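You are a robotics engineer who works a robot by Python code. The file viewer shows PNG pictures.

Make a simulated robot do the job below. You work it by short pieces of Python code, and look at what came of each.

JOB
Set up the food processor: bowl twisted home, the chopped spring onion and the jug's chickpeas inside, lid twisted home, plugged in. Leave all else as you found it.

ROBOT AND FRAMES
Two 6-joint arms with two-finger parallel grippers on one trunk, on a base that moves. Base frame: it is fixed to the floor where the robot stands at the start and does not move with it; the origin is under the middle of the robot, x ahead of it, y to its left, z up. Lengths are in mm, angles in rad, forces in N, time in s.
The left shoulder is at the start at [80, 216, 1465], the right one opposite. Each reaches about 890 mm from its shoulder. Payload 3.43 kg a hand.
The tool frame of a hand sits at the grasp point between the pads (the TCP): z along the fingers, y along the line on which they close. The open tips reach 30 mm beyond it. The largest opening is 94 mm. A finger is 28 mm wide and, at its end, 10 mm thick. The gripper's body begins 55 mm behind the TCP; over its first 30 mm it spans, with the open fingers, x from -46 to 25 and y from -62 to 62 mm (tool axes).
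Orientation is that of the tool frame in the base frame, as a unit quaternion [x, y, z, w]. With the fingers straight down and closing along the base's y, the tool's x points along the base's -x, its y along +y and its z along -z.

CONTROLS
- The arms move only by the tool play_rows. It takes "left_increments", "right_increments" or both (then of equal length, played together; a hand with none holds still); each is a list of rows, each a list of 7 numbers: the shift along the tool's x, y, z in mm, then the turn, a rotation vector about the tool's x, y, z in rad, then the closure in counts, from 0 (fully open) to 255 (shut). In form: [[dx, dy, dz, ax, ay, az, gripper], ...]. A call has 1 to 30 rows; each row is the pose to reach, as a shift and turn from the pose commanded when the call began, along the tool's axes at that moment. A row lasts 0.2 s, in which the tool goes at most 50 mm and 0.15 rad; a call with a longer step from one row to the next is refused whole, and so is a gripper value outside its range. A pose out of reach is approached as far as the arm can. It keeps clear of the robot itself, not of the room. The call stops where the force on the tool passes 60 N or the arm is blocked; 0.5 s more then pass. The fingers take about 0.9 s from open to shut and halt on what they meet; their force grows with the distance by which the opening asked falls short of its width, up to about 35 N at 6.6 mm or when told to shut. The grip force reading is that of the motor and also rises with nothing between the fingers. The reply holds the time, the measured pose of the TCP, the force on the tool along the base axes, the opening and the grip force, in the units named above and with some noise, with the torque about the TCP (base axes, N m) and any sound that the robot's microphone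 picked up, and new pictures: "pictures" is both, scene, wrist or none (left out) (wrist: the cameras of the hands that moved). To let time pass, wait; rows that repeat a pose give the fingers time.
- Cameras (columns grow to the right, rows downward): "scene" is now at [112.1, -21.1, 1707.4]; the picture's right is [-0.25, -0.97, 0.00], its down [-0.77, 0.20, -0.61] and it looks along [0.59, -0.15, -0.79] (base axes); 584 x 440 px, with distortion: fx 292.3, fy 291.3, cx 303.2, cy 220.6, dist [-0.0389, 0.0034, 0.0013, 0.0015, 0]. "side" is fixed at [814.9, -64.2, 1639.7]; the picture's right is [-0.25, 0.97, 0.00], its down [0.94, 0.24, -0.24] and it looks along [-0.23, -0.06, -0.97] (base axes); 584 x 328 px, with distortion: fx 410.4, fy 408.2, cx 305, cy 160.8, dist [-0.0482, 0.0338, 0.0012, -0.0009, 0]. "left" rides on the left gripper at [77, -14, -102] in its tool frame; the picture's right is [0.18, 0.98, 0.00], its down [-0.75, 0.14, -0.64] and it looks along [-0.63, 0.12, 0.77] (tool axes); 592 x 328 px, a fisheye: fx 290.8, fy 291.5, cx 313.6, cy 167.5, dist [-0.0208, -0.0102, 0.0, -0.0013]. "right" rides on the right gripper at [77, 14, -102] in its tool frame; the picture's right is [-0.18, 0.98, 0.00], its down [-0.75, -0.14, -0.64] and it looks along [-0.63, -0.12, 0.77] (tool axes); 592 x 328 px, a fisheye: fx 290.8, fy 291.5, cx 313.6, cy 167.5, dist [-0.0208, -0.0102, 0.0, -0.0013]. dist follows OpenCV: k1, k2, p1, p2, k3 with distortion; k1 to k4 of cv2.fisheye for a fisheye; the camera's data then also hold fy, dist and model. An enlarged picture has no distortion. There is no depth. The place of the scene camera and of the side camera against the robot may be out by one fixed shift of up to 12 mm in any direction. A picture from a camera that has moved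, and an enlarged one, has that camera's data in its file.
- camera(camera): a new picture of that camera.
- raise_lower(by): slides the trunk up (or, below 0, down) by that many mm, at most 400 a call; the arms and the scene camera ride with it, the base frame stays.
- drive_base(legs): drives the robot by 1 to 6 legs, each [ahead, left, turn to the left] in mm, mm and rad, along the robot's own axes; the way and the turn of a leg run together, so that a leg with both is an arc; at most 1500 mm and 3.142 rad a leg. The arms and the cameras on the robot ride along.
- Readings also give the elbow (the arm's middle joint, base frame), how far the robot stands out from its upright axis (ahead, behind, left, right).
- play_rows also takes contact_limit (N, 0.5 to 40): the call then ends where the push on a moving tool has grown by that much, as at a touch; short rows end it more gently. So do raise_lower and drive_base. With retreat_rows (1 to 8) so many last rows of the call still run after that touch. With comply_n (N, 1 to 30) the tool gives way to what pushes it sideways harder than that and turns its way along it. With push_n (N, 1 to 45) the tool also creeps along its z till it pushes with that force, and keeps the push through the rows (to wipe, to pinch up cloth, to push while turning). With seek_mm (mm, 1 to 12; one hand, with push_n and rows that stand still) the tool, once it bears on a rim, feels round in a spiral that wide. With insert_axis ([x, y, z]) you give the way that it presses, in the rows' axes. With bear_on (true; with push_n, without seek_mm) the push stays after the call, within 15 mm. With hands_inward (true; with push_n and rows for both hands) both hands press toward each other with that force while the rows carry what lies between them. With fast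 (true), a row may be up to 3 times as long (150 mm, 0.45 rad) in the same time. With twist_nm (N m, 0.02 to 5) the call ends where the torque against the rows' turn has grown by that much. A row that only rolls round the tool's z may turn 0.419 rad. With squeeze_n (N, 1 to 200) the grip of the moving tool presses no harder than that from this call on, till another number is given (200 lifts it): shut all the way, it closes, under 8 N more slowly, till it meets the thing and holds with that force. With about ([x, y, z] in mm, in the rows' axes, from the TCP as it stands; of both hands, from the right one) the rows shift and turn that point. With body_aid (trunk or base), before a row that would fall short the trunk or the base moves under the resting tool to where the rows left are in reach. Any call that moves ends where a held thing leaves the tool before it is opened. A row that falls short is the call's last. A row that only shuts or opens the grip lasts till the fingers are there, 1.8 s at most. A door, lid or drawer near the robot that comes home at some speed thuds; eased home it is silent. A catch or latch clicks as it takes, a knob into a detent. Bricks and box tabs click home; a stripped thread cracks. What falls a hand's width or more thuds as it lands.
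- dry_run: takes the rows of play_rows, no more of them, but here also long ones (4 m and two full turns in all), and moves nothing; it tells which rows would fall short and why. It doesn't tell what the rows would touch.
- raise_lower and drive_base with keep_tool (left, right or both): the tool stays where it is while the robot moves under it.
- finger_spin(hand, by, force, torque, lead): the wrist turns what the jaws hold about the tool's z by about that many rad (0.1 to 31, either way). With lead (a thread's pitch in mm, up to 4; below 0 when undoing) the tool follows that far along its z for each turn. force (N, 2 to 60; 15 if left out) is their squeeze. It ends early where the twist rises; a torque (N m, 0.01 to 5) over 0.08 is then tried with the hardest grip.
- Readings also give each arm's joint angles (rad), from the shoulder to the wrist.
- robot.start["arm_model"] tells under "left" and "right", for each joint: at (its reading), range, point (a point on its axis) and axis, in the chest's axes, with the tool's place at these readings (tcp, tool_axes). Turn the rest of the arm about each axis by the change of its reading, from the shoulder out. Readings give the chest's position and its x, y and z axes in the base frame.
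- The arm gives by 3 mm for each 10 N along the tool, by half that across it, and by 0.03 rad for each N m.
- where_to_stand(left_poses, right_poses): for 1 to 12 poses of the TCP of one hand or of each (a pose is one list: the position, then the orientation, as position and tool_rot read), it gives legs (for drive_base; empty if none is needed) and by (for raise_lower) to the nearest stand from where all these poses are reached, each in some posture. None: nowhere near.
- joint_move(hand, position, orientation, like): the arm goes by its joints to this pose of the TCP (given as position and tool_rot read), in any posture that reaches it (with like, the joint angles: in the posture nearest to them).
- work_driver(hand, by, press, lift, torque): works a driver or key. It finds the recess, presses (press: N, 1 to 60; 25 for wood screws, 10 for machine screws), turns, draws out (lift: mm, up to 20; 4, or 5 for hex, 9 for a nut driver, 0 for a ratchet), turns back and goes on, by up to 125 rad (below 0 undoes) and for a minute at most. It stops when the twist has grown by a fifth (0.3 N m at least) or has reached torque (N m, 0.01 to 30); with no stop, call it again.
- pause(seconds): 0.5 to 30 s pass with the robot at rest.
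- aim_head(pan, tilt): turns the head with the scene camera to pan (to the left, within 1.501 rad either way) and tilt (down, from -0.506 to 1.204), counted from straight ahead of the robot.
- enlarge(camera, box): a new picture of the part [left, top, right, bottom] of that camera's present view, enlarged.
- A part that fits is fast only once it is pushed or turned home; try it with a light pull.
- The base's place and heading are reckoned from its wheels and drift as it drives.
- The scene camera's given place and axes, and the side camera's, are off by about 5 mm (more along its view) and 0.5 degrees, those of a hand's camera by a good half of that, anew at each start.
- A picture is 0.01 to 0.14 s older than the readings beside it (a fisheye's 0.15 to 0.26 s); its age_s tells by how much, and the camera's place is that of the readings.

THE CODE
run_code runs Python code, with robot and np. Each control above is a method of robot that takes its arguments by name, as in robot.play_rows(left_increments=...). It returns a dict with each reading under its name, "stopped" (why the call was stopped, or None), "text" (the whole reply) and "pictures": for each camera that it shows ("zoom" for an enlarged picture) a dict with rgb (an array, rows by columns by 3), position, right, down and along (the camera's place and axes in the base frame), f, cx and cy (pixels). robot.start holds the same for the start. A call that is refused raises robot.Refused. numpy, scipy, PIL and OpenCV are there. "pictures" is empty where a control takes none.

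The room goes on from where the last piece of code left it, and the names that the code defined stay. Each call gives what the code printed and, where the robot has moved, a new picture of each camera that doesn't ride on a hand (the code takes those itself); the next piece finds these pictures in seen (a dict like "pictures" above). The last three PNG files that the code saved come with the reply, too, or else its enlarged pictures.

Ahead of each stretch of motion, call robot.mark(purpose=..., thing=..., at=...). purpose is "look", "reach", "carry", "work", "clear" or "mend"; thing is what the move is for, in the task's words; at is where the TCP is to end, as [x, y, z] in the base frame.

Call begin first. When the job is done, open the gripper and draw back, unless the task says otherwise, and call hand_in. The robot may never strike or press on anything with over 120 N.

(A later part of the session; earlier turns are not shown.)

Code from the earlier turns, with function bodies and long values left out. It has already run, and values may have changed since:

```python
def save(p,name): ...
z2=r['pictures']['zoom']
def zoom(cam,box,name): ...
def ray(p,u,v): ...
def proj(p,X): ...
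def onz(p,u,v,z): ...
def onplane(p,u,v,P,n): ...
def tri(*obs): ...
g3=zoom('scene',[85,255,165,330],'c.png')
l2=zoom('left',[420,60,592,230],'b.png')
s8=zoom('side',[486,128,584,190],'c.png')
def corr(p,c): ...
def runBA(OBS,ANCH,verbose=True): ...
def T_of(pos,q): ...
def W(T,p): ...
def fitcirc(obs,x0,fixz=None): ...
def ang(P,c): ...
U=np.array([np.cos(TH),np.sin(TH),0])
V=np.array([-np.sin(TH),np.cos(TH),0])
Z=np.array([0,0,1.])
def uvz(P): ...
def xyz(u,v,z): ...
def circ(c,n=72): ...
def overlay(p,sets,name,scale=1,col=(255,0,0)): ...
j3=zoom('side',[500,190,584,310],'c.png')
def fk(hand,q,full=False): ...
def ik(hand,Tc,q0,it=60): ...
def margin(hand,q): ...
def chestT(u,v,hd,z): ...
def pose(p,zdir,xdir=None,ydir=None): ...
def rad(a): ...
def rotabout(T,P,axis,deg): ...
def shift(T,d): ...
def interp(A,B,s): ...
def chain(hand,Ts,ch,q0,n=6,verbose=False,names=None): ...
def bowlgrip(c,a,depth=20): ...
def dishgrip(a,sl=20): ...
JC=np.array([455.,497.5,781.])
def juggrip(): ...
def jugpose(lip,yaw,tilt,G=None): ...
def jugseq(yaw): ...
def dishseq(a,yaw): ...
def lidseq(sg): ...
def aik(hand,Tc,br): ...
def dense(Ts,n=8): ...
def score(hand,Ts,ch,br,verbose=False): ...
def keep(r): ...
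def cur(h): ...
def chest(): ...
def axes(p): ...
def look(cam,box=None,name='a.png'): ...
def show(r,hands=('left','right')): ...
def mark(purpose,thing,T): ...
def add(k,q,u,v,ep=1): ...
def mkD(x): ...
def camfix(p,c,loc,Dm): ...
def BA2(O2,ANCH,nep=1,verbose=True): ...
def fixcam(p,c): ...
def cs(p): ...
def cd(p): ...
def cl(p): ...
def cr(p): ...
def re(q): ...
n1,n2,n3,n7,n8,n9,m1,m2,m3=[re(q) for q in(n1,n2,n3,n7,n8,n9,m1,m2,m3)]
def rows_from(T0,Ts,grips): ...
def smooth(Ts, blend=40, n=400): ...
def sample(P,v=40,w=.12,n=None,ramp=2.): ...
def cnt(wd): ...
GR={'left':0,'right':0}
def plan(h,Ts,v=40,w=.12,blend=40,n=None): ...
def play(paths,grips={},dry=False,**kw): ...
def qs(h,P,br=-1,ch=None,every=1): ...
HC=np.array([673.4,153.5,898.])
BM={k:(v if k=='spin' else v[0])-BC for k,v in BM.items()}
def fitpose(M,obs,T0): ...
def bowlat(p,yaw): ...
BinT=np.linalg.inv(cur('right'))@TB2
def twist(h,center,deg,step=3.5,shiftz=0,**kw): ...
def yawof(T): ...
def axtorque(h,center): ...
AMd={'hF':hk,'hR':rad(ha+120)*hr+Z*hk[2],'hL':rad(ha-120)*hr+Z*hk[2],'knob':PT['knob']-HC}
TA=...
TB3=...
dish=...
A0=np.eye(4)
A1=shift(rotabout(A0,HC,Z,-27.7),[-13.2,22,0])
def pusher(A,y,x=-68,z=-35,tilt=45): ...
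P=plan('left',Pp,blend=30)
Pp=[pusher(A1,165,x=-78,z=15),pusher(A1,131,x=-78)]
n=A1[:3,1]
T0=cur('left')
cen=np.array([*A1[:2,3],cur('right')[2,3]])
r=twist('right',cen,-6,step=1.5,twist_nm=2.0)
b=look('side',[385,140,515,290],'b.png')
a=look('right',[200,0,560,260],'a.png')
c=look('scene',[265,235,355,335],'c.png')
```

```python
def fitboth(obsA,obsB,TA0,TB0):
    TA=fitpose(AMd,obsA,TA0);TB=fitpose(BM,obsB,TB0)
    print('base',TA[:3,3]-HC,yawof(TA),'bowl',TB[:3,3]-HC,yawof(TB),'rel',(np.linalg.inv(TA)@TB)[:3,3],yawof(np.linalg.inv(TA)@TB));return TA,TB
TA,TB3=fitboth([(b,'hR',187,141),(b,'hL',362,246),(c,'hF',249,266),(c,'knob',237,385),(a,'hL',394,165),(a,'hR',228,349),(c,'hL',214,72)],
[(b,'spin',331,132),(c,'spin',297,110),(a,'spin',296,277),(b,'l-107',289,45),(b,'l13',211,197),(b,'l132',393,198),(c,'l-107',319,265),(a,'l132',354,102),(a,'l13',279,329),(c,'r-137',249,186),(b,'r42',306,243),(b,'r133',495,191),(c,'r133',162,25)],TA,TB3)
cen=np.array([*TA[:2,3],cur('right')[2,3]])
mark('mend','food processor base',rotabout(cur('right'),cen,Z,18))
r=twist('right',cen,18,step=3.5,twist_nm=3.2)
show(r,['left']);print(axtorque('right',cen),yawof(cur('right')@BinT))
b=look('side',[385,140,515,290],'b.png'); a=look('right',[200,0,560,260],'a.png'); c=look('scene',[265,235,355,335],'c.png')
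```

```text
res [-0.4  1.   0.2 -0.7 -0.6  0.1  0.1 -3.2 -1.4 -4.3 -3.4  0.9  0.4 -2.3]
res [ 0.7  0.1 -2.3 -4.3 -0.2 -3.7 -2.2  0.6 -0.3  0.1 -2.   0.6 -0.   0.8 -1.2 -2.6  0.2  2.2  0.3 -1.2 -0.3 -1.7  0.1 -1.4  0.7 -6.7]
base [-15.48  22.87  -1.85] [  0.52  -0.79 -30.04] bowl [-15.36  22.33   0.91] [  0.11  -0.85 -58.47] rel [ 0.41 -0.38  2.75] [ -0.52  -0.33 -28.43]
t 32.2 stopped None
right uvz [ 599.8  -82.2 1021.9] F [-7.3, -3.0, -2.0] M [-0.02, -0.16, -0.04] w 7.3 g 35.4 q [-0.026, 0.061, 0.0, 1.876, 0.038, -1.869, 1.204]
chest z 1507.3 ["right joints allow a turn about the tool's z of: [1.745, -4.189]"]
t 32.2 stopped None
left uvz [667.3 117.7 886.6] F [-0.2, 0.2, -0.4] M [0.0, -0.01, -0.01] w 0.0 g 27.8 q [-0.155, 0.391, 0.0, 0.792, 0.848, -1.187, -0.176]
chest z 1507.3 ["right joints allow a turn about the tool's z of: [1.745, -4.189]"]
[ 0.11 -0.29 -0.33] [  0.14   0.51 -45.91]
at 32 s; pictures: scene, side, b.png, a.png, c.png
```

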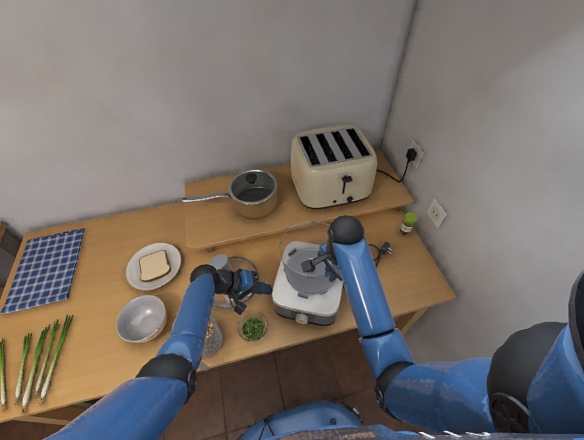

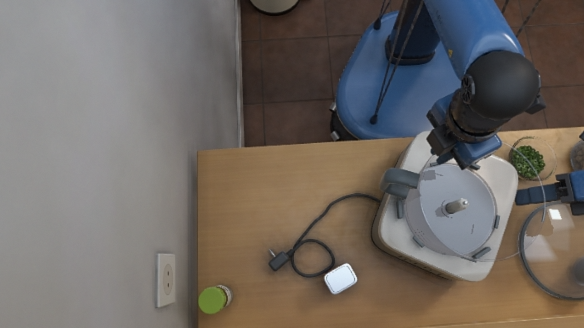

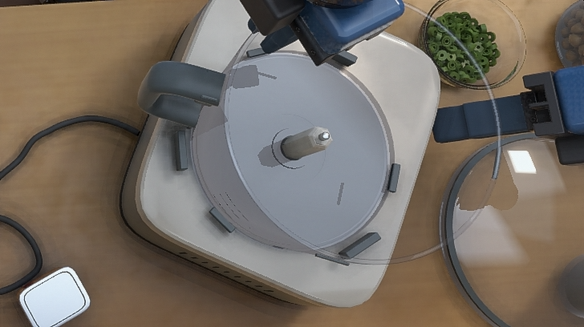

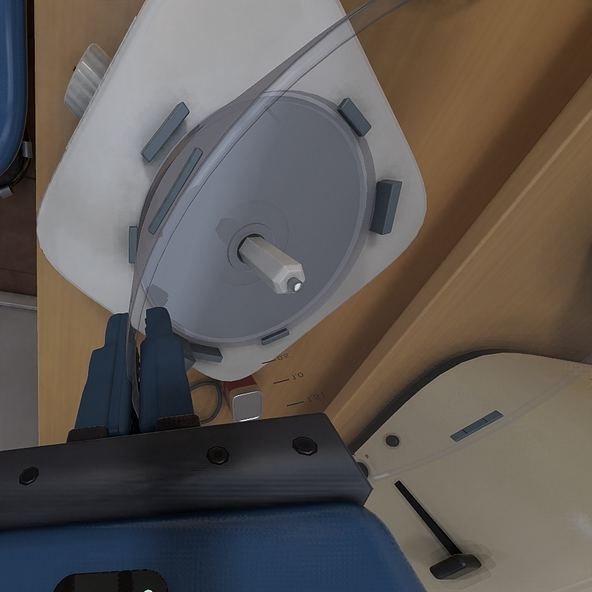

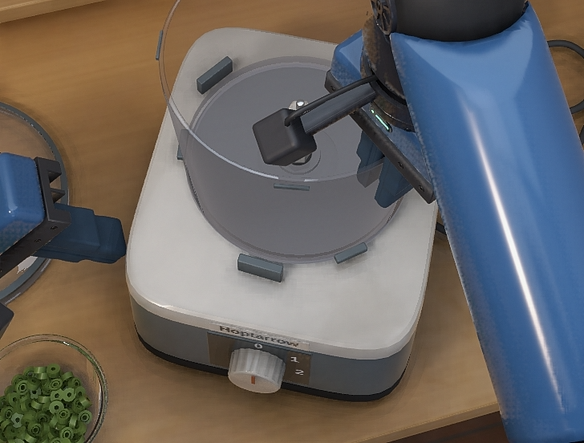

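```python
TA,TB3=fitboth([(b,'hR',184,151),(b,'hL',364,244),(c,'hF',260,263),(c,'knob',252,379),(a,'hL',392,206),(a,'hF',171,133),(c,'hL',214,71)],
[(b,'spin',326,136),(c,'spin',301,103),(a,'spin',296,286),(b,'l13',222,220),(b,'l132',394,178),(c,'l-107',350,255),(a,'l132',357,117),(a,'l13',275,335),(c,'r-137',291,187),(b,'r42',332,259),(b,'r133',497,164),(c,'r133',159,45)],TA,TB3)
ya=yawof(TA)[2]; yb=yawof(TB3)[2]
A2=shift(rotabout(A0,HC,Z,ya),[*(TA[:2,3]-HC[:2]),0])
TLc=cur('left');tipA=W(np.linalg.inv(A2),W(TLc,[0,0,30]));print(tipA)
TRc=cur('right'); c2=A2[:3,3]
PL=[];PR=[]
N=14
for s in (np.minimum(1,np.minimum(np.arange(N)+.5,N-np.arange(N)-.5)/2).cumsum()/(N-2)):
    dc=(HC-c2)*s
    TL0=shift(TLc,-A2[:3,1]*(tipA[1]-111.5)*min(1,s*5))
    PL.append(shift(rotabout(TL0,c2,Z,-ya*s),dc))
    PR.append(shift(rotabout(shift(TRc,[-.7,-.3,0]),c2,Z,(-29.5-yb)*s),dc))
qs('left',PL,every=4);qs('right',PR,every=4);print(uvz(PL[-1][:3,3]),uvz(PR[-1][:3,3]))
```

```text
res [-2.1  0.1 -1.1  1.2  0.2 -0.3  0.4 -0.4  0.1 -2.4 -8.8 -8.2  0.1 -2.6]
res [-0.4 -0.9 -1.6 -0.2  0.7 -7.3 -0.4  0.1 -1.1  0.6  0.9 -1.3 -0.3 -5.7 -0.2  0.8 -0.1  0.3 -0.9  0.1 -0.2 -1.2  0.3 -2. ]
base [-12.05  19.6   -1.59] [  1.25  -0.7  -26.96] bowl [-12.55  19.05  -0.96] [  0.01  -0.64 -44.84] rel [-0.19 -0.7   0.65] [ -1.26  -0.44 -17.87]
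[-76.66 117.94 -32.68]
[666. 116. 887.] [-0.16  0.38  0.    0.81  0.85 -1.18 -0.17] 0 0.77
[642. 100. 887.] [-0.22  0.23  0.    1.04  0.83 -1.09  0.04] 0 0.92
[621.  84. 887.] [-0.3   0.11  0.    1.19  0.78 -0.95  0.26] 0 1.06
[602.  66. 887.] [-0.4   0.03  0.    1.29  0.69 -0.8   0.51] 0 1.18
[ 599.  -83. 1022.] [-0.02  0.06  0.    1.87  0.04 -1.86  1.2 ] 0 0.14
[ 605.  -97. 1022.] [ 0.02  0.08  0.    1.85  0.05 -1.87  1.08] 0 0.14
[ 611. -111. 1022.] [ 0.06  0.1   0.    1.83  0.06 -1.87  0.95] 0 0.14
[ 617. -124. 1022.] [ 0.09  0.12  0.    1.8   0.06 -1.87  0.83] 0 0.14
[601.24  64.61 886.6 ] [ 617.62 -125.29 1021.9 ]
at 32 s; pictures: none, as the robot has not moved
```

```python
mark('mend','food processor base',PL[-1])
r=play({'left':PL,'right':PR},contact_limit=32)
print(axtorque('right',HC),yawof(cur('right')@BinT))
b=look('side',[375,135,505,285],'b.png'); a=look('right',[200,0,560,260],'a.png'); c=look('scene',[275,235,365,335],'c.png')
```

```text
t 36.2 stopped None
left uvz [603.   69.8 889.4] F [-0.8, 13.5, 4.8] M [0.06, 0.0, 0.15] w 0.0 g 27.2 q [-0.408, 0.019, 0.0, 1.316, 0.663, -0.794, 0.545]
right uvz [ 620.1 -125.9 1021.5] F [1.2, -7.3, -3.2] M [-0.15, -0.04, -0.15] w 7.3 g 35.1 q [0.098, 0.124, 0.0, 1.801, 0.065, -1.873, 0.829]
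chest z 1507.2 ["left joints allow a turn about the tool's z of: [3.491, -2.443]", "right joints allow a turn about the tool's z of: [2.094, -3.84]"]
[ 1.   -0.03  0.27] [  0.16   0.4  -31.05]
at 36 s; pictures: scene, side, b.png, a.png, c.png
```

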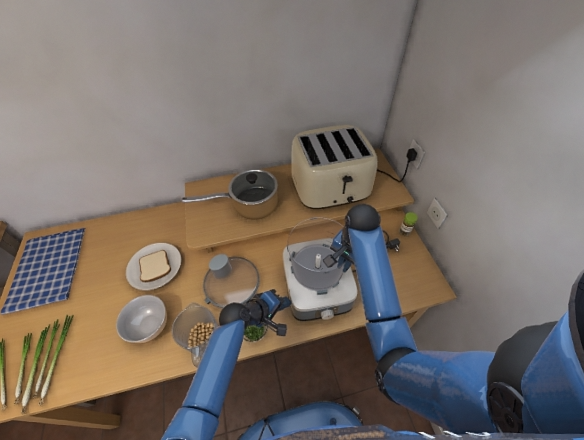

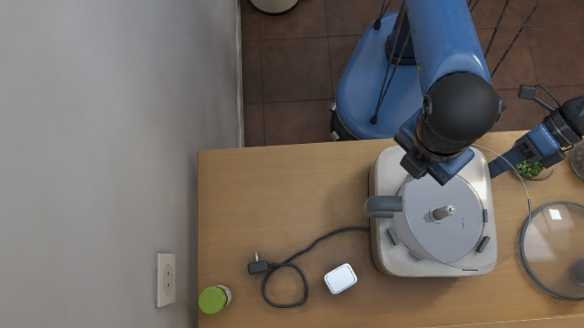

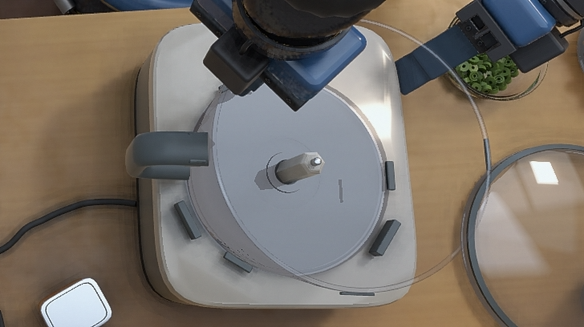

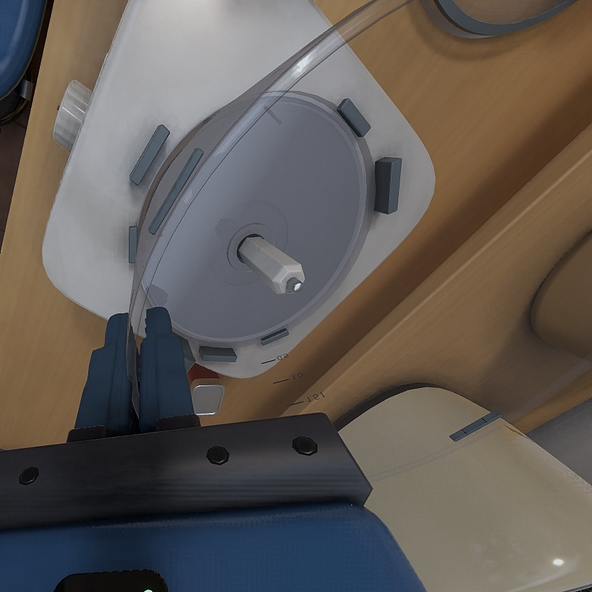

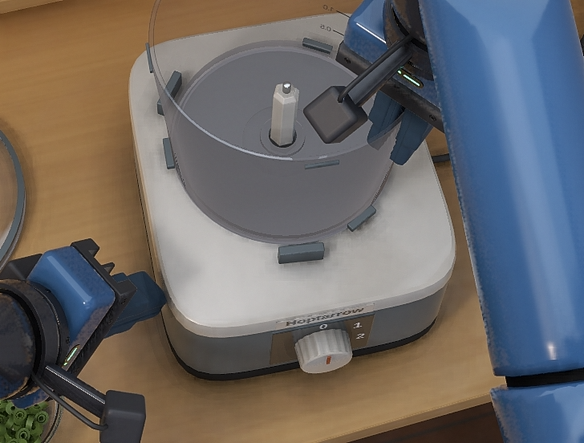

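```python
TB3=fitpose(BM,[(b,'spin',316,161),(c,'spin',287,87),(a,'spin',296,286),(b,'l13',238,262),(b,'l132',391,176),(c,'l-107',361,218),(a,'l132',357,117),(a,'l13',275,335),(c,'r-137',322,165),(b,'r42',357,293),(b,'r133',487,155),(c,'l13',318,45)],cur('right')@BinT)
cen=np.array([*TB3[:2,3],cur('right')[2,3]]);print(cen,yawof(TB3))
mark('work','bowl',rotabout(cur('right'),cen,Z,-10))
r=twist('right',cen,-10.5,step=2,twist_nm=1.5)
show(r,['left']);print(axtorque('right',cen),yawof(cur('right')@BinT))
b=look('side',[375,135,505,285],'b.png'); a=look('right',[200,0,560,260],'a.png'); c=look('scene',[275,235,365,335],'c.png')
```

```text
res [ 0.7 -0.6 -0.5 -1.6  1.1 -4.  -0.6  0.4 -1.3  0.3  0.5  1.9 -0.  -1.6 -0.3  1.7  0.3 -0.  -2.5  0.7 -0.6 -0.5 -0.4 -1.7]
[ 676.78  152.89 1021.5 ] [  0.32  -0.28 -30.03]
t 38.6 stopped None
right uvz [ 612.  -117.3 1025.6] F [6.9, -21.3, 4.1] M [-0.34, 0.16, 0.78] w 8.6 g 35.0 q [0.065, 0.098, 0.0, 1.847, 0.04, -1.881, 1.007]
chest z 1506.5 ["right joints allow a turn about the tool's z of: [1.92, -4.014]"]
t 38.6 stopped None
left uvz [602.5  72.  887.5] F [-1.6, 21.4, 4.1] M [0.21, -0.09, 0.17] w 0.0 g 27.3 q [-0.403, 0.017, 0.0, 1.319, 0.654, -0.792, 0.546]
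chest z 1506.5 ["right joints allow a turn about the tool's z of: [1.92, -4.014]"]
[-0.55  0.43  2.54] [ -0.32   0.05 -39.82]
at 39 s; pictures: scene, side, b.png, a.png, c.png
```

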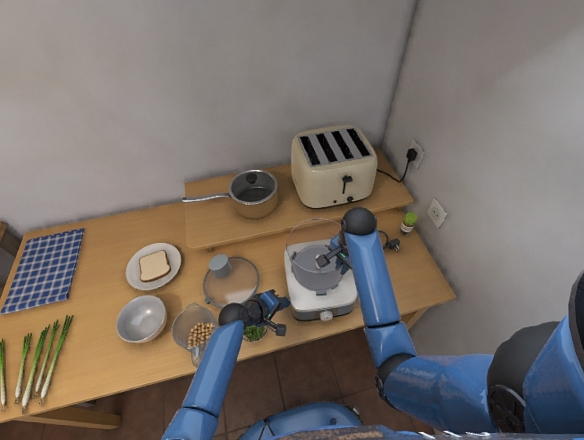

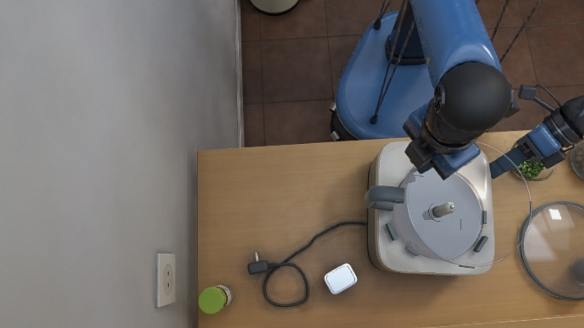

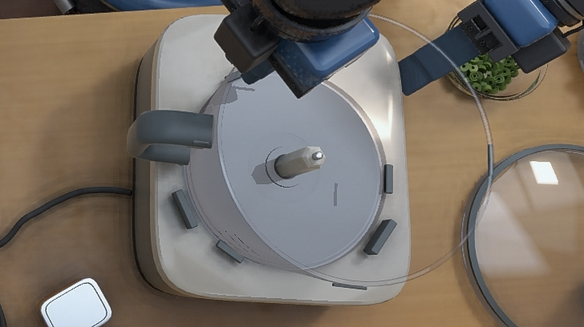

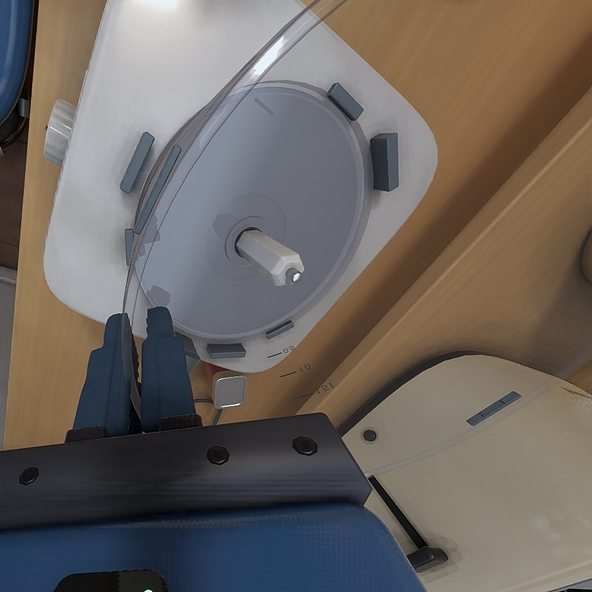

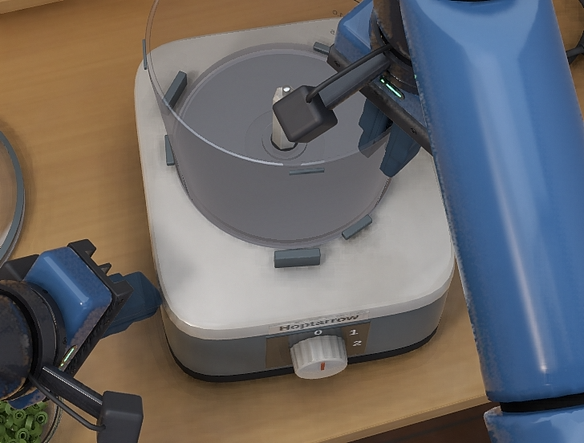

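```python
dc=dish[0]
prof=[(824,48),(810,44.5),(795,39),(782,30)]
sets=[circ([dc[0],dc[1],z,r_],48) for z,r_ in prof]
overlay(cd(s8),sets,'a.png',1.6)
q=cl(l2).copy(); q['rgb']=q['rgb'][190:370,0:220]; q['cy']-=190
overlay(q,sets,'b.png',4)
q=dict(n3); q['rgb']=q['rgb'][260:420,280:460]; q['cy']-=260;q['cx']-=280
overlay(q,sets,'c.png',4)
```

```text
at 39 s; pictures: a.png, b.png, c.png
```

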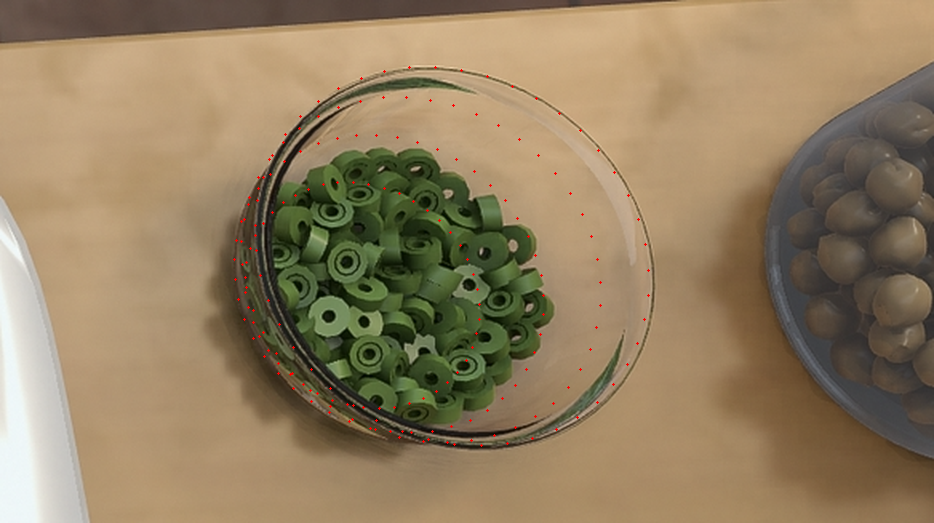

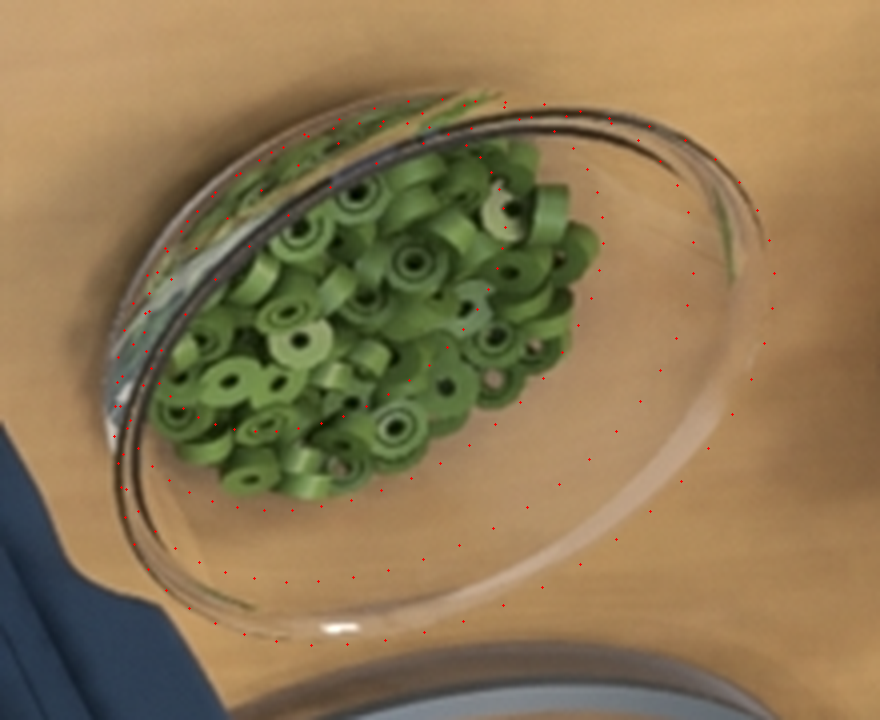

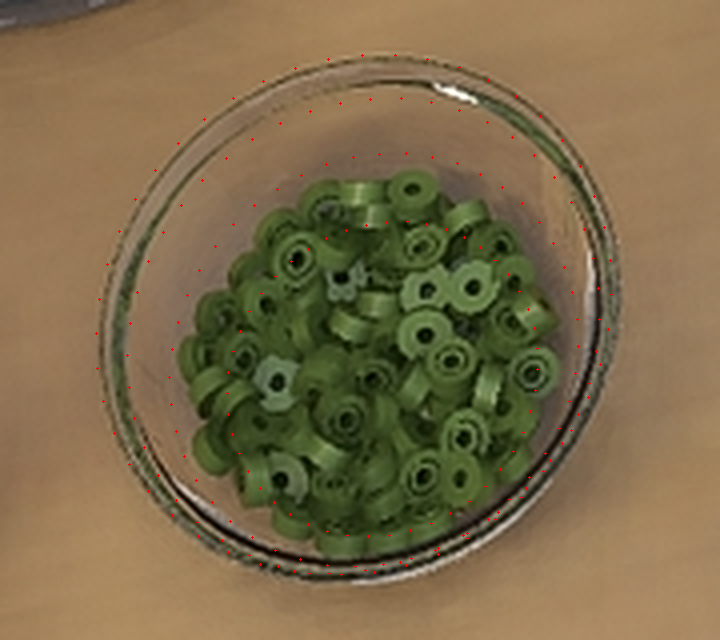

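```python
DC=np.array([497.6,348.3,824.]); BW=np.array([674.,151.,898.])
def trad(a): return rad(a+18.3)
def dishgrip(a,sg,sl=14,depth=18):
    r=trad(a); s=np.radians(sl); zd=-Z*np.cos(s)-r*np.sin(s)
    return pose(DC+r*46.3+zd*(depth-30),zd,ydir=sg*r)
def dishf(G,a):
    d=-trad(a); L0=DC+d*47
    def f(lip,yaw,tilt):
        T=rotabout(G,L0,np.cross(Z,d),tilt); T=rotabout(T,L0,Z,yaw); return shift(T,np.array(lip)-L0)
    return f,L0
def dishseq(a,sg,a2):
    G=dishgrip(a,sg); f,L0=dishf(G,a); yaw=a2-a; d2=-trad(a2); up=BW-d2*30
    return [shift(G,-G[:3,2]*50),G,f(L0+Z*70,0,3),f(L0*[1,1,0]+U*40+Z*1085,yaw*.4,32),f(up+Z*190,yaw,42),f(up+Z*172,yaw,80),f(up+Z*165,yaw,122)]
ch0=chest();print(uvz(ch0[:3,3]))
for dz in(0,-30,-60):
  for a in(0,-25):
    for sg in(1,-1):
        print(dz,a,sg,[(a2,[float(x) for x in score('left',dishseq(a,sg,a2),shift(ch0,Z*dz),-1)]) for a2 in(0,-15,-70,-90)])
```

```text
[ 140.24  119.99 1506.5 ]
0 0 1 [(0, [0.04, 0.0, 1.0, 0.48, 2.1]), (-15, [0.05, 0.0, 0.66, 0.48, 2.3]), (-70, [-0.65, 0.0, 0.74, 0.48, 2.2]), (-90, [-0.56, 0.0, 1.16, 0.48, 2.0])]
0 0 -1 [(0, [-0.56, 0.0, 1.0, 0.48, 2.1]), (-15, [-0.69, 0.0, 0.66, 0.48, 2.3]), (-70, [0.06, 0.0, 0.74, 0.48, 2.2]), (-90, [0.05, 0.0, 1.16, 0.48, 2.0])]
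0 -25 1 [(0, [0.05, 0.0, 1.0, 0.33, 2.0]), (-15, [0.06, 0.0, 0.66, 0.33, 2.2]), (-70, [-0.65, 0.0, 0.74, 0.33, 2.1]), (-90, [-0.56, 0.0, 1.16, 0.33, 2.0])]
0 -25 -1 [(0, [-0.56, 0.0, 1.0, 0.33, 2.0]), (-15, [-0.69, 0.0, 0.66, 0.33, 2.2]), (-70, [0.04, 0.0, 0.74, 0.33, 2.1]), (-90, [0.02, 0.0, 1.16, 0.33, 2.0])]
-30 0 1 [(0, [-0.05, 0.0, 1.01, 0.78, 2.1]), (-15, [-0.04, 0.0, 0.67, 0.78, 2.2]), (-70, [-0.53, 0.0, 0.74, 0.78, 2.1]), (-90, [-0.43, 0.0, 1.17, 0.78, 2.0])]
-30 0 -1 [(0, [-0.44, 0.0, 1.01, 0.78, 2.1]), (-15, [-0.57, 0.0, 0.67, 0.78, 2.2]), (-70, [-0.03, 0.0, 0.74, 0.78, 2.1]), (-90, [-0.03, 0.0, 1.17, 0.78, 2.0])]
-30 -25 1 [(0, [-0.04, 0.0, 1.01, 0.72, 2.0]), (-15, [-0.03, 0.0, 0.67, 0.72, 2.1]), (-70, [-0.53, 0.0, 0.74, 0.72, 2.1]), (-90, [-0.43, 0.0, 1.17, 0.72, 2.0])]
-30 -25 -1 [(0, [-0.44, 0.0, 1.01, 0.72, 2.0]), (-15, [-0.57, 0.0, 0.67, 0.72, 2.1]), (-70, [-0.05, 0.0, 0.74, 0.72, 2.1]), (-90, [-0.07, 0.0, 1.17, 0.72, 2.0])]
-60 0 1 [(0, [-0.14, 0.0, 1.01, 0.96, 2.0]), (-15, [-0.13, 0.0, 0.67, 0.96, 2.1]), (-70, [-0.41, 0.0, 0.74, 0.96, 2.0]), (-90, [-0.32, 0.0, 1.18, 0.96, 1.9])]
-60 0 -1 [(0, [-0.33, 0.0, 1.01, 0.96, 2.0]), (-15, [-0.44, 0.0, 0.67, 0.96, 2.1]), (-70, [-0.12, 0.0, 0.74, 0.96, 2.0]), (-90, [-0.12, 0.0, 1.18, 0.96, 1.9])]
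-60 -25 1 [(0, [-0.12, 0.0, 1.01, 0.92, 1.9]), (-15, [-0.12, 0.0, 0.67, 0.92, 2.0]), (-70, [-0.41, 0.0, 0.74, 0.92, 2.0]), (-90, [-0.32, 0.0, 1.18, 0.92, 1.9])]
-60 -25 -1 [(0, [-0.33, 0.0, 1.01, 0.92, 1.9]), (-15, [-0.44, 0.0, 0.67, 0.92, 2.0]), (-70, [-0.14, 0.0, 0.74, 0.92, 2.0]), (-90, [-0.15, 0.0, 1.18, 0.92, 1.9])]
at 39 s; pictures: none, as the robot has not moved
```

```python
def box(x,y,z,n=4):
    g=np.array(np.meshgrid(np.linspace(*x,n),np.linspace(*y,n),np.linspace(*z,n))).reshape(3,-1).T;return g
def cyl(r,zs): return np.concatenate([circ([0,0,z,r],13) for z in zs])
def handpts(h,wd=10):
    cy=-14 if h=='left' else 14; hw=max(50,wd/2+15)
    return np.concatenate([box((-25,25),(-hw,hw),(-105,-55)),box((-50,-25),(-20,20),(-115,-70),3),box((58,96),(cy-18,cy+18),(-122,-84),3),cyl(42,[-110,-140,-170]),cyl(52,[-205,-230]),box((-14,14),(-wd/2-10,wd/2+10),(0,30),3),box((-14,14),(-wd/2-18,wd/2+18),(-55,0),3)])
def dseg(P,a,b):
    a=np.array(a,float);b=np.array(b,float);t=np.clip((P-a)@(b-a)/((b-a)@(b-a)),0,1);return np.linalg.norm(P-a-t[:,None]*(b-a),axis=1)
def dcone(X,c,a,b): return dseg(np.stack([np.hypot(X[:,0]-c[0],X[:,1]-c[1]),X[:,2]],1),a,b).min()
def dbox(X,lo,hi):
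    Q=np.stack([X@U,X@V,X[:,2]],1);return np.linalg.norm(np.maximum(0,np.maximum(np.array(lo)-Q,Q-np.array(hi))),axis=1).min()
OBST={'bowl':lambda X:dcone(X,BW,(83,898),(96,1042)),'base':lambda X:dbox(X,(555,-178,780),(800,45,899)),'jug':lambda X:dcone(X,JC,(52,780),(64,925)),'shelf':lambda X:dbox(X,(880,-530,860),(1200,345,884)),'table':lambda X:dbox(X,(505,-526,745),(1200,1000,780)),'wall':lambda X:(X@V+545).min(),'toaster':lambda X:dbox(X,(935,-365,880),(1200,-90,1085)),'dish':lambda X:dcone(X,DC,(30,780),(48,824)),'hdl':lambda X:dbox(X,(665,-205,915),(705,-150,1040))}
def clear(P,pts,keys=None):
    return {k:(int(min(d)),int(np.argmin(d))) for k in(keys or OBST) for d in [[OBST[k](pts@T[:3,:3].T+T[:3,3]) for T in P]]}
DS=dishseq(-15,-1,-75); GD=DS[1]
dpts=np.concatenate([circ([*DC[:2],z,r_],25) for z,r_ in prof]); dpts=(dpts-GD[:3,3])@GD[:3,:3]
Pd=sample(smooth(DS[1:],40),35,.11); print(len(Pd),clear(Pd,handpts('left')),clear(Pd,dpts),score('left',DS,chest(),-1))
TLc=cur('left'); TRc=cur('right')
PL=[shift(TLc,V*d) for d in(3,6,10)]; PL+=sample(smooth([PL[-1],shift(TLc,V*45+Z*35),shift(GD,-GD[:3,2]*48)],25),35,.12)
print(len(PL),clear(PL[3:],handpts('left',26)))
T1=shift(rotabout(TRc,TRc[:3,3],Z,3),-Z*1-V*2)
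park=pose(xyz(545,-290,1060),-Z*np.cos(.35)+U*np.sin(.35),xdir=-U)
PR=[interp(TRc,T1,.5),T1,T1,T1]+sample(smooth([T1,shift(T1,Z*50),shift(rotabout(T1,T1[:3,3],V,-10),Z*72-U*35-V*30),park],20),35,.12)
print(len(PR),clear(PR[5:],handpts('right',36)));qs('right',PR[3:])
```

```text
32 {'bowl': (21, 31), 'base': (22, 0), 'jug': (65, 0), 'shelf': (180, 0), 'table': (31, 0), 'wall': (363, 18), 'toaster': (213, 18), 'dish': (0, 0), 'hdl': (86, 17)} {'bowl': (20, 13), 'base': (81, 2), 'jug': (44, 3), 'shelf': (242, 28), 'table': (10, 0), 'wall': (368, 18), 'toaster': (187, 18), 'dish': (0, 0), 'hdl': (29, 19)} (np.float64(0.05), 0, np.float64(0.85), np.float64(0.36), np.float64(2.1))
17 {'bowl': (27, 13), 'base': (3, 0), 'jug': (58, 1), 'shelf': (177, 13), 'table': (67, 13), 'wall': (593, 0), 'toaster': (285, 13), 'dish': (29, 13), 'hdl': (200, 13)}
18 {'bowl': (4, 0), 'base': (125, 0), 'jug': (362, 0), 'shelf': (276, 0), 'table': (244, 0), 'wall': (203, 12), 'toaster': (272, 0), 'dish': (302, 0), 'hdl': (40, 0)}
[ 612. -119. 1025.] [ 0.08  0.1   0.    1.84  0.05 -1.88  0.95] 0 0.13
[ 612. -119. 1033.] [ 0.08  0.1   0.    1.86  0.05 -1.9   0.95] 0 0.1
[ 612. -119. 1057.] [ 0.08  0.12  0.    1.92  0.05 -1.98  0.95] 0 0.03
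[ 599. -130. 1083.] [ 0.11  0.09  0.    2.04  0.06 -2.01  0.92] 0 0.0
[ 578. -151. 1094.] [ 0.19 -0.    0.    2.18  0.09 -1.95  0.83] 0 0.05
[ 573. -168. 1092.] [ 0.24 -0.02  0.    2.19  0.09 -1.93  0.67] 0 0.08
[ 569. -183. 1088.] [ 0.29 -0.03  0.    2.18  0.1  -1.9   0.52] 0 0.1
[ 566. -198. 1084.] [ 0.34 -0.04  0.    2.18  0.11 -1.88  0.36] 0 0.13
[ 562. -214. 1080.] [ 0.39 -0.05  0.    2.17  0.12 -1.86  0.21] 0 0.15
[ 559. -229. 1076.] [ 0.44 -0.05  0.    2.16  0.13 -1.83  0.05] 0 0.17
[ 555. -244. 1072.] [ 0.49 -0.05  0.    2.14  0.15 -1.81 -0.11] 0 0.2
[ 552. -259. 1068.] [ 0.54 -0.05  0.    2.12  0.17 -1.79 -0.27] 0 0.22
[ 548. -275. 1064.] [ 0.59 -0.05  0.    2.1   0.19 -1.77 -0.42] 0 0.24
[ 546. -286. 1061.] [ 0.63 -0.05  0.    2.09  0.21 -1.75 -0.54] 0 0.25
[ 545. -290. 1060.] [ 0.64 -0.04  0.    2.08  0.21 -1.75 -0.58] 0 0.26
at 39 s; pictures: none, as the robot has not moved
```

```python
rv=np.cross(Z,trad(0))
PR=[interp(TRc,T1,.5),T1,T1,T1]+sample(smooth([T1,shift(rotabout(T1,T1[:3,3],V,-4),Z*42),shift(rotabout(T1,T1[:3,3],V,-13),Z*66-U*25-V*22),park],15),35,.12)
print(min(margin('right',aik('right',np.linalg.inv(chest())@T,-1)[0]) for T in PR))
mark('clear','bowl',park)
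r=play({'left':PL,'right':PR},{'left':[255]*4+list(np.linspace(245,cnt(24),5)),'right':[cnt(20),cnt(32),cnt(36)]})
a=look('left',[150,0,470,240],'a.png'); b=look('side',[375,120,584,290],'b.png'); c=look('scene',[275,205,365,325],'c.png')
```

```text
0.07911512166956003
t 43.1 stopped None
left uvz [639.9 150.7 878.5] F [-0.3, -0.3, -0.4] M [0.02, 0.0, -0.03] w 23.9 g 0.1 q [-0.387, 0.534, 0.0, 0.719, 0.038, -1.492, 1.684]
right uvz [ 539.3 -282.3 1055.7] F [0.2, 0.6, 0.5] M [0.02, 0.01, 0.01] w 36.0 g 0.0 q [0.628, -0.075, 0.0, 2.1, 0.204, -1.73, -0.552]
chest z 1506.5 ["left joints allow a turn about the tool's z of: [4.538, -1.222]", "right joints allow a turn about the tool's z of: [3.491, -2.443]"]
at 43 s; pictures: scene, side, a.png, b.png, c.png
```

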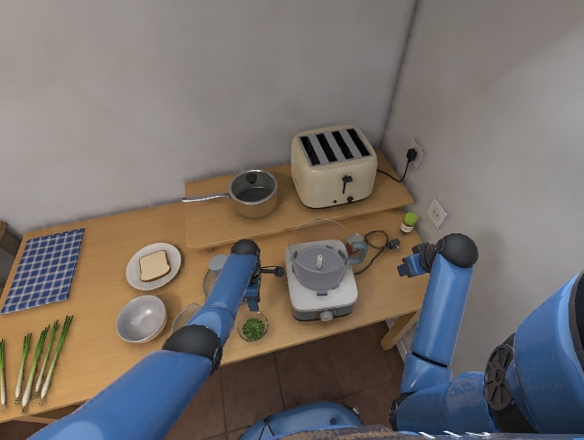

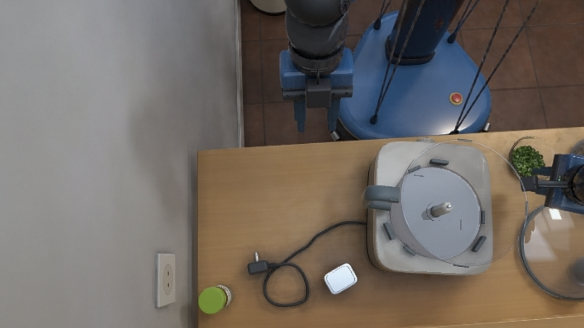

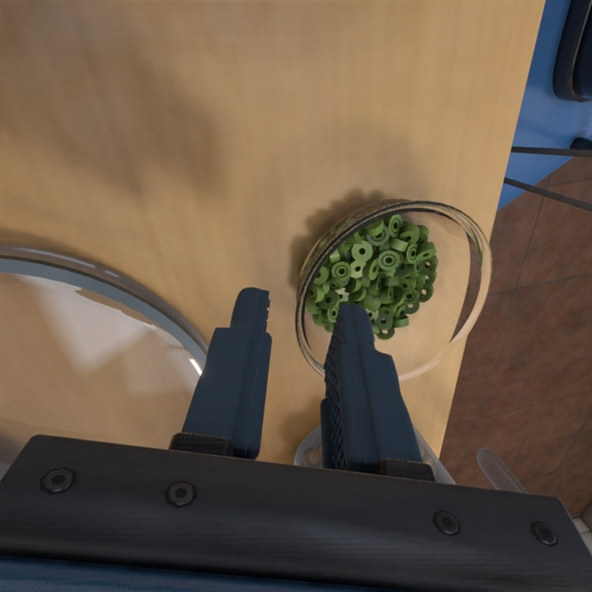

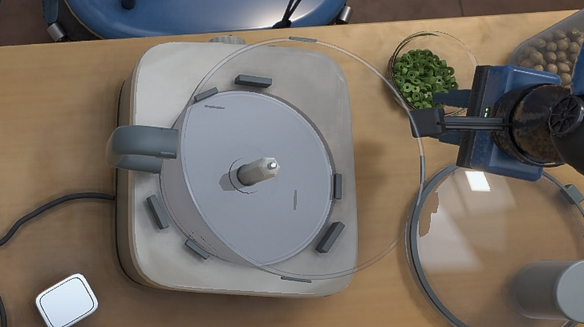

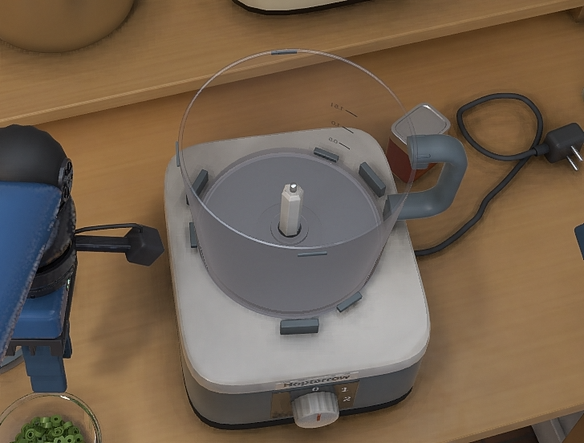

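```python
I4=np.eye(4);I4[:3,3]=HC
TA,TB3=fitboth([(b,'hR',157,211),(b,'hL',333,237),(b,'hF',254,79),(c,'hF',299,324),(c,'knob',318,417),(c,'hR',375,177),(c,'hL',197,181)],
[(b,'spin',273,165),(c,'spin',293,187),(b,'l13',197,248),(b,'l132',338,186),(b,'l-107',206,94),(c,'l-107',349,300),(c,'l13',326,153),(c,'r-137',313,253),(b,'r-137',303,40),(b,'r42',297,279),(b,'r133',421,175),(c,'r42',284,52),(c,'r133',179,157)],I4,rotabout(I4,HC,Z,-33))
BW=np.array([*TB3[:2,3],898.]);print(uvz(BW))
overlay(a,[circ([*DC,48])],'a.png',1.5)
print(fitcirc([(a,[(296,300),(420,200),(492,262),(340,235),(455,345),(310,360)])],[*DC,48],fixz=824),DC)
```

```text
res [ 0.8 -0.6 -0.8 -1.1 -0.2  0.6  0.5 -0.9 -1.1  0.2 -1.7 -0.6  1.3  0.2]
res [ 0.2 -0.3 -0.5 -1.2 -0.   1.5 -0.6  0.3 -1.8 -0.2  0.4  3.2 -0.3  0.2 -0.7  0.3 -0.9 -0.9 -1.9  1.4  1.1 -5.4  0.   0.3 -1.7 -4.7]
base [-0.57 -6.28  0.13] [ 1.48 -0.76 -6.95] bowl [-0.76 -5.58 -1.81] [ -0.03  -0.04 -34.84] rel [-0.3   0.62 -1.96] [ -1.69   0.24 -27.89]
[685.06 -70.77 898.  ]
(array([501.3, 343.9, 824. ,  46.5]), np.float64(1.0072194559998024)) [497.6 348.3 824. ]
at 43 s; pictures: a.png
```

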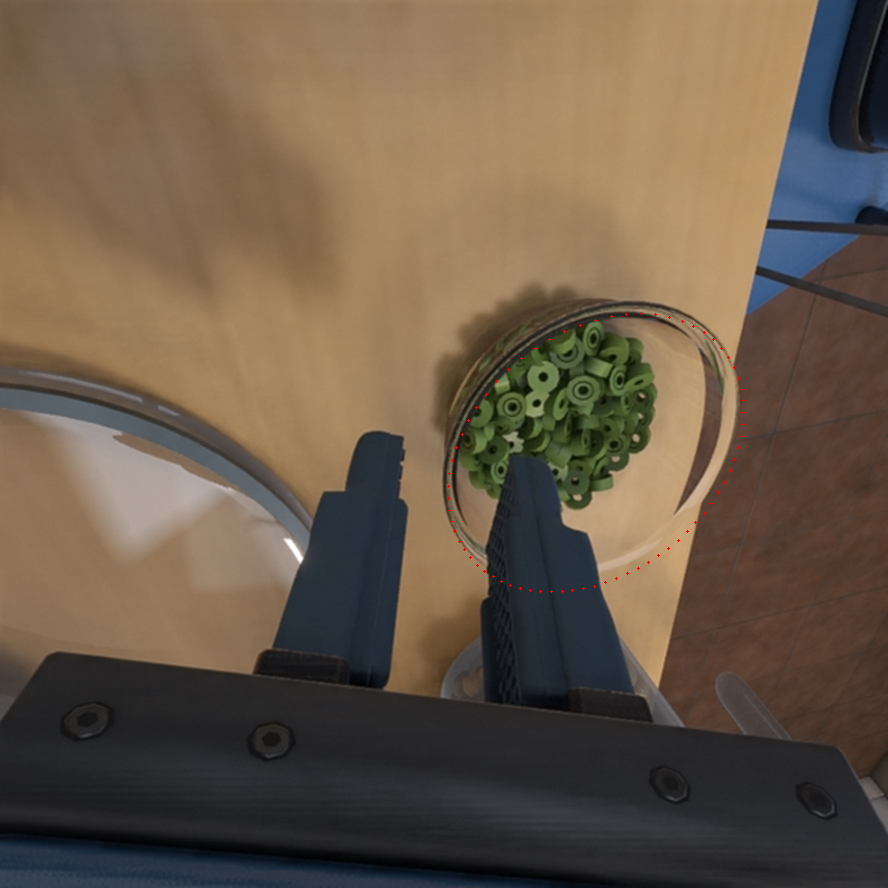

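```python
import time
time.sleep(.4)
a=look('left',[280,50,440,190],'a.png');print(a['raw']['age_s'])
overlay(a,[circ([*DC,48])],'a.png',1.5)
```

```text
0.233
at 43 s; pictures: a.png
```

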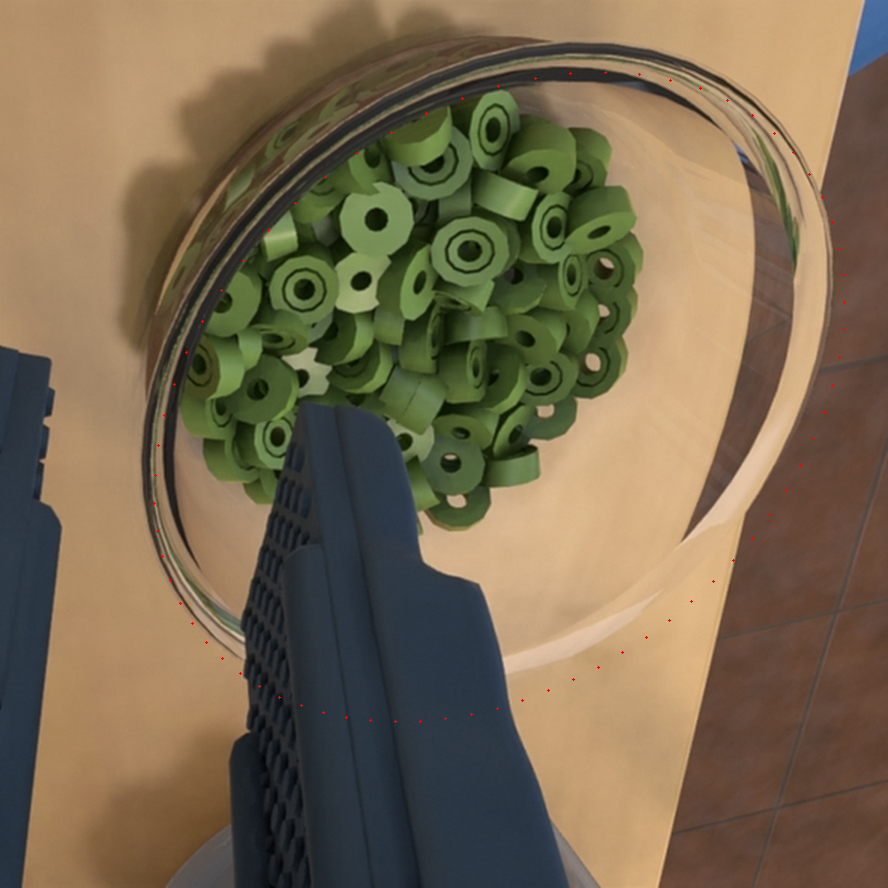

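```python
pts=np.array([(141,470),(590,42),(833,255),(770,480),(620,625),(190,625),(760,100)])/1.5
o1=[(cd(s8),[(268,42),(409,175),(305,280),(370,90),(375,250)]),(n3,[(305,345),(375,275),(436,330),(365,405),(325,297),(418,380)]),(m3,[(76,110),(340,428),(150,320),(470,370)]),(cl(l2),[(130,217),(190,255),(85,348),(28,305),(160,315)])]
print(fitcirc(o1,[*DC,48]),fitcirc(o1+[(a,pts)],[*DC,48]),fitcirc([(a,pts)],[*DC,48],fixz=821),fitcirc([(a,pts)],[*DC,48],fixz=817))
lid=fitcirc([(cs(g3),[(108,265),(350,54),(474,150),(225,372),(400,300),(135,343)]),(m2,[(523,300),(250,69),(480,175),(440,440),(150,440),(380,100)]),(cd(j3),[(339,140),(450,31),(480,300),(375,65),(380,255),(530,52)])],[680,400,800,97]);print('lid',lid)
a2=look('left',[150,0,470,240],None)
overlay(a2,[circ(lid[0],200),[xyz(508,v,780) for v in range(0,400,6)],circ([*DC[:2],820,48])],'a.png',1.5)
```

```text
(array([497.48, 347.8 , 821.66,  48.87]), np.float64(2.4636876446713956)) (array([497.93, 347.87, 820.5 ,  49.  ]), np.float64(3.041636330685769)) (array([499.03, 346.55, 821.  ,  48.5 ]), np.float64(0.6197714520097151)) (array([496.37, 348.55, 817.  ,  49.76]), np.float64(0.6359411316283499))
lid (array([660.5 , 456.2 , 793.27,  98.22]), np.float64(3.616413000900323))
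at 43 s; pictures: a.png
```

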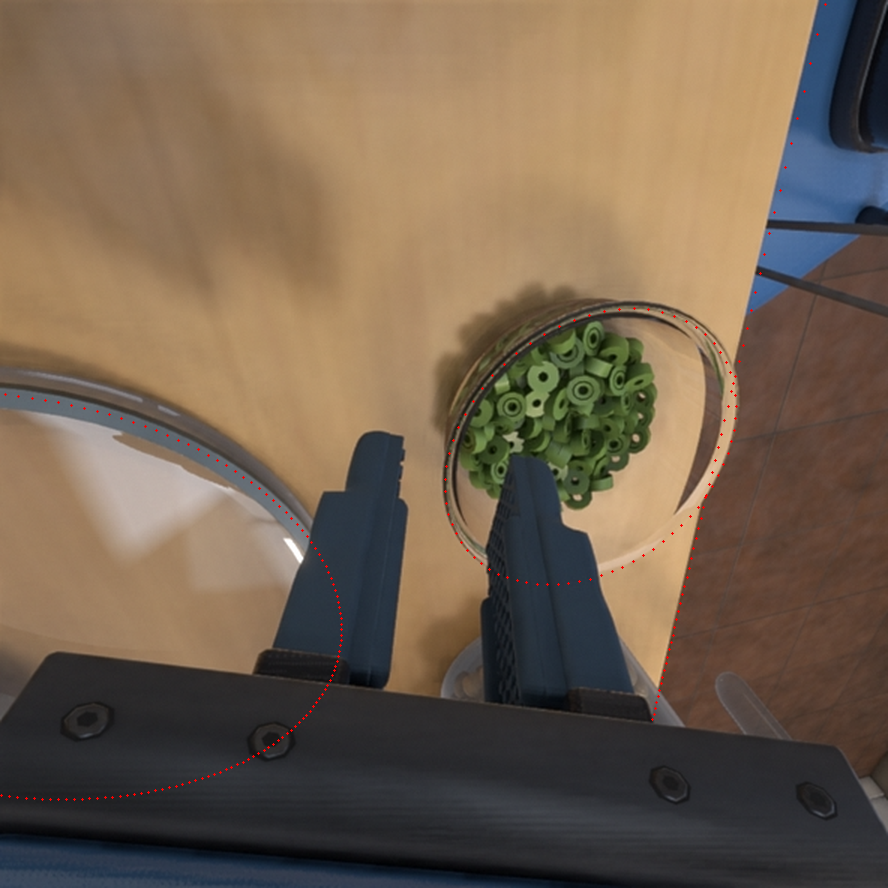

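```python
DC=np.array([498.5,347.2,820.5])
GD=dishgrip(-15,-1,depth=17)
mark('reach','dish of chopped spring onion',GD)
P=plan('left',[shift(GD,-GD[:3,2]*22),GD],v=18,blend=10)
r=play({'left':P+[GD]*3},{'left':[GR['left']]*len(P)+[255]*3},squeeze_n=25)
print((np.linalg.inv(GD)@cur('left'))[:3,3])
r=keep(robot.pause(seconds=.5));show(r,['left'])
a=look('left',[220,20,520,260],'a.png')
```

```text
t 46.8 stopped None
left uvz [626.9 161.  835.3] F [0.0, 0.0, 1.6] M [0.01, 0.16, 0.02] w 5.5 g 18.5 q [-0.382, 0.707, 0.0, 0.213, 0.035, -1.171, 1.681]
chest z 1507.5 ["left joints allow a turn about the tool's z of: [0.0, 0.0]"]
[ 0.21  3.65 -1.34]
t 47.3 stopped None
left uvz [626.9 160.9 835.3] F [0.3, -0.3, 1.3] M [0.03, 0.16, 0.02] w 5.5 g 18.8 q [-0.382, 0.707, 0.0, 0.213, 0.035, -1.171, 1.681]
chest z 1507.5 []
at 47 s; pictures: scene, side, a.png
```

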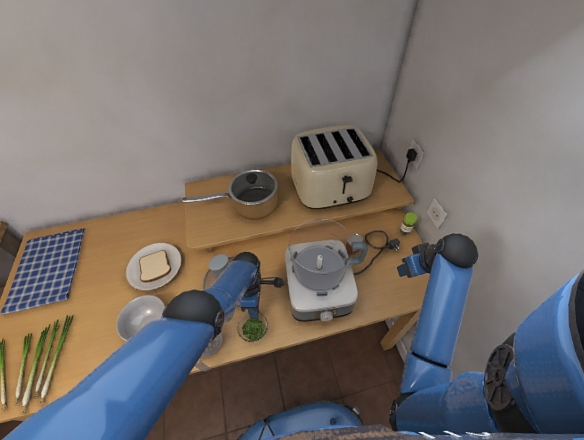

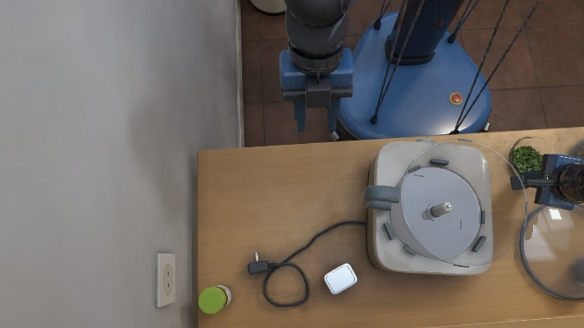

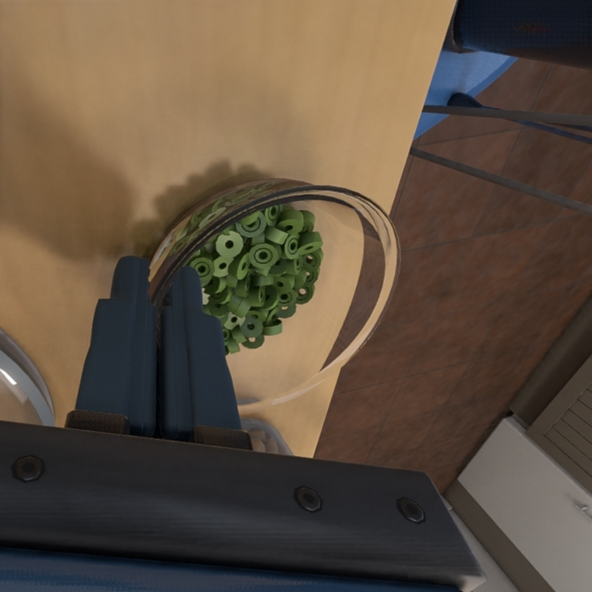

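```python
Tg=cur('left'); TDgrasp=Tg.copy()
DS=dishseq(-15,-1,-75)
mark('carry','chopped spring onion',DS[-1])
r=play({'left':plan('left',[shift(Tg,Z*60)],v=25)})
time.sleep(.3)
a=look('left',[270,50,450,210],'a.png'); b=look('side',[486,110,584,190],'b.png'); c=look('scene',[220,280,290,350],'c.png')
```

```text
t 48.8 stopped None
left uvz [630.  160.5 894.7] F [0.2, -0.2, -1.3] M [-0.01, -0.03, 0.03] w 5.5 g 18.7 q [-0.38, 0.454, 0.0, 0.906, 0.031, -1.604, 1.693]
chest z 1504.9 ["left joints allow a turn about the tool's z of: [4.712, -1.222]"]
at 49 s; pictures: scene, side, a.png, b.png, c.png
```

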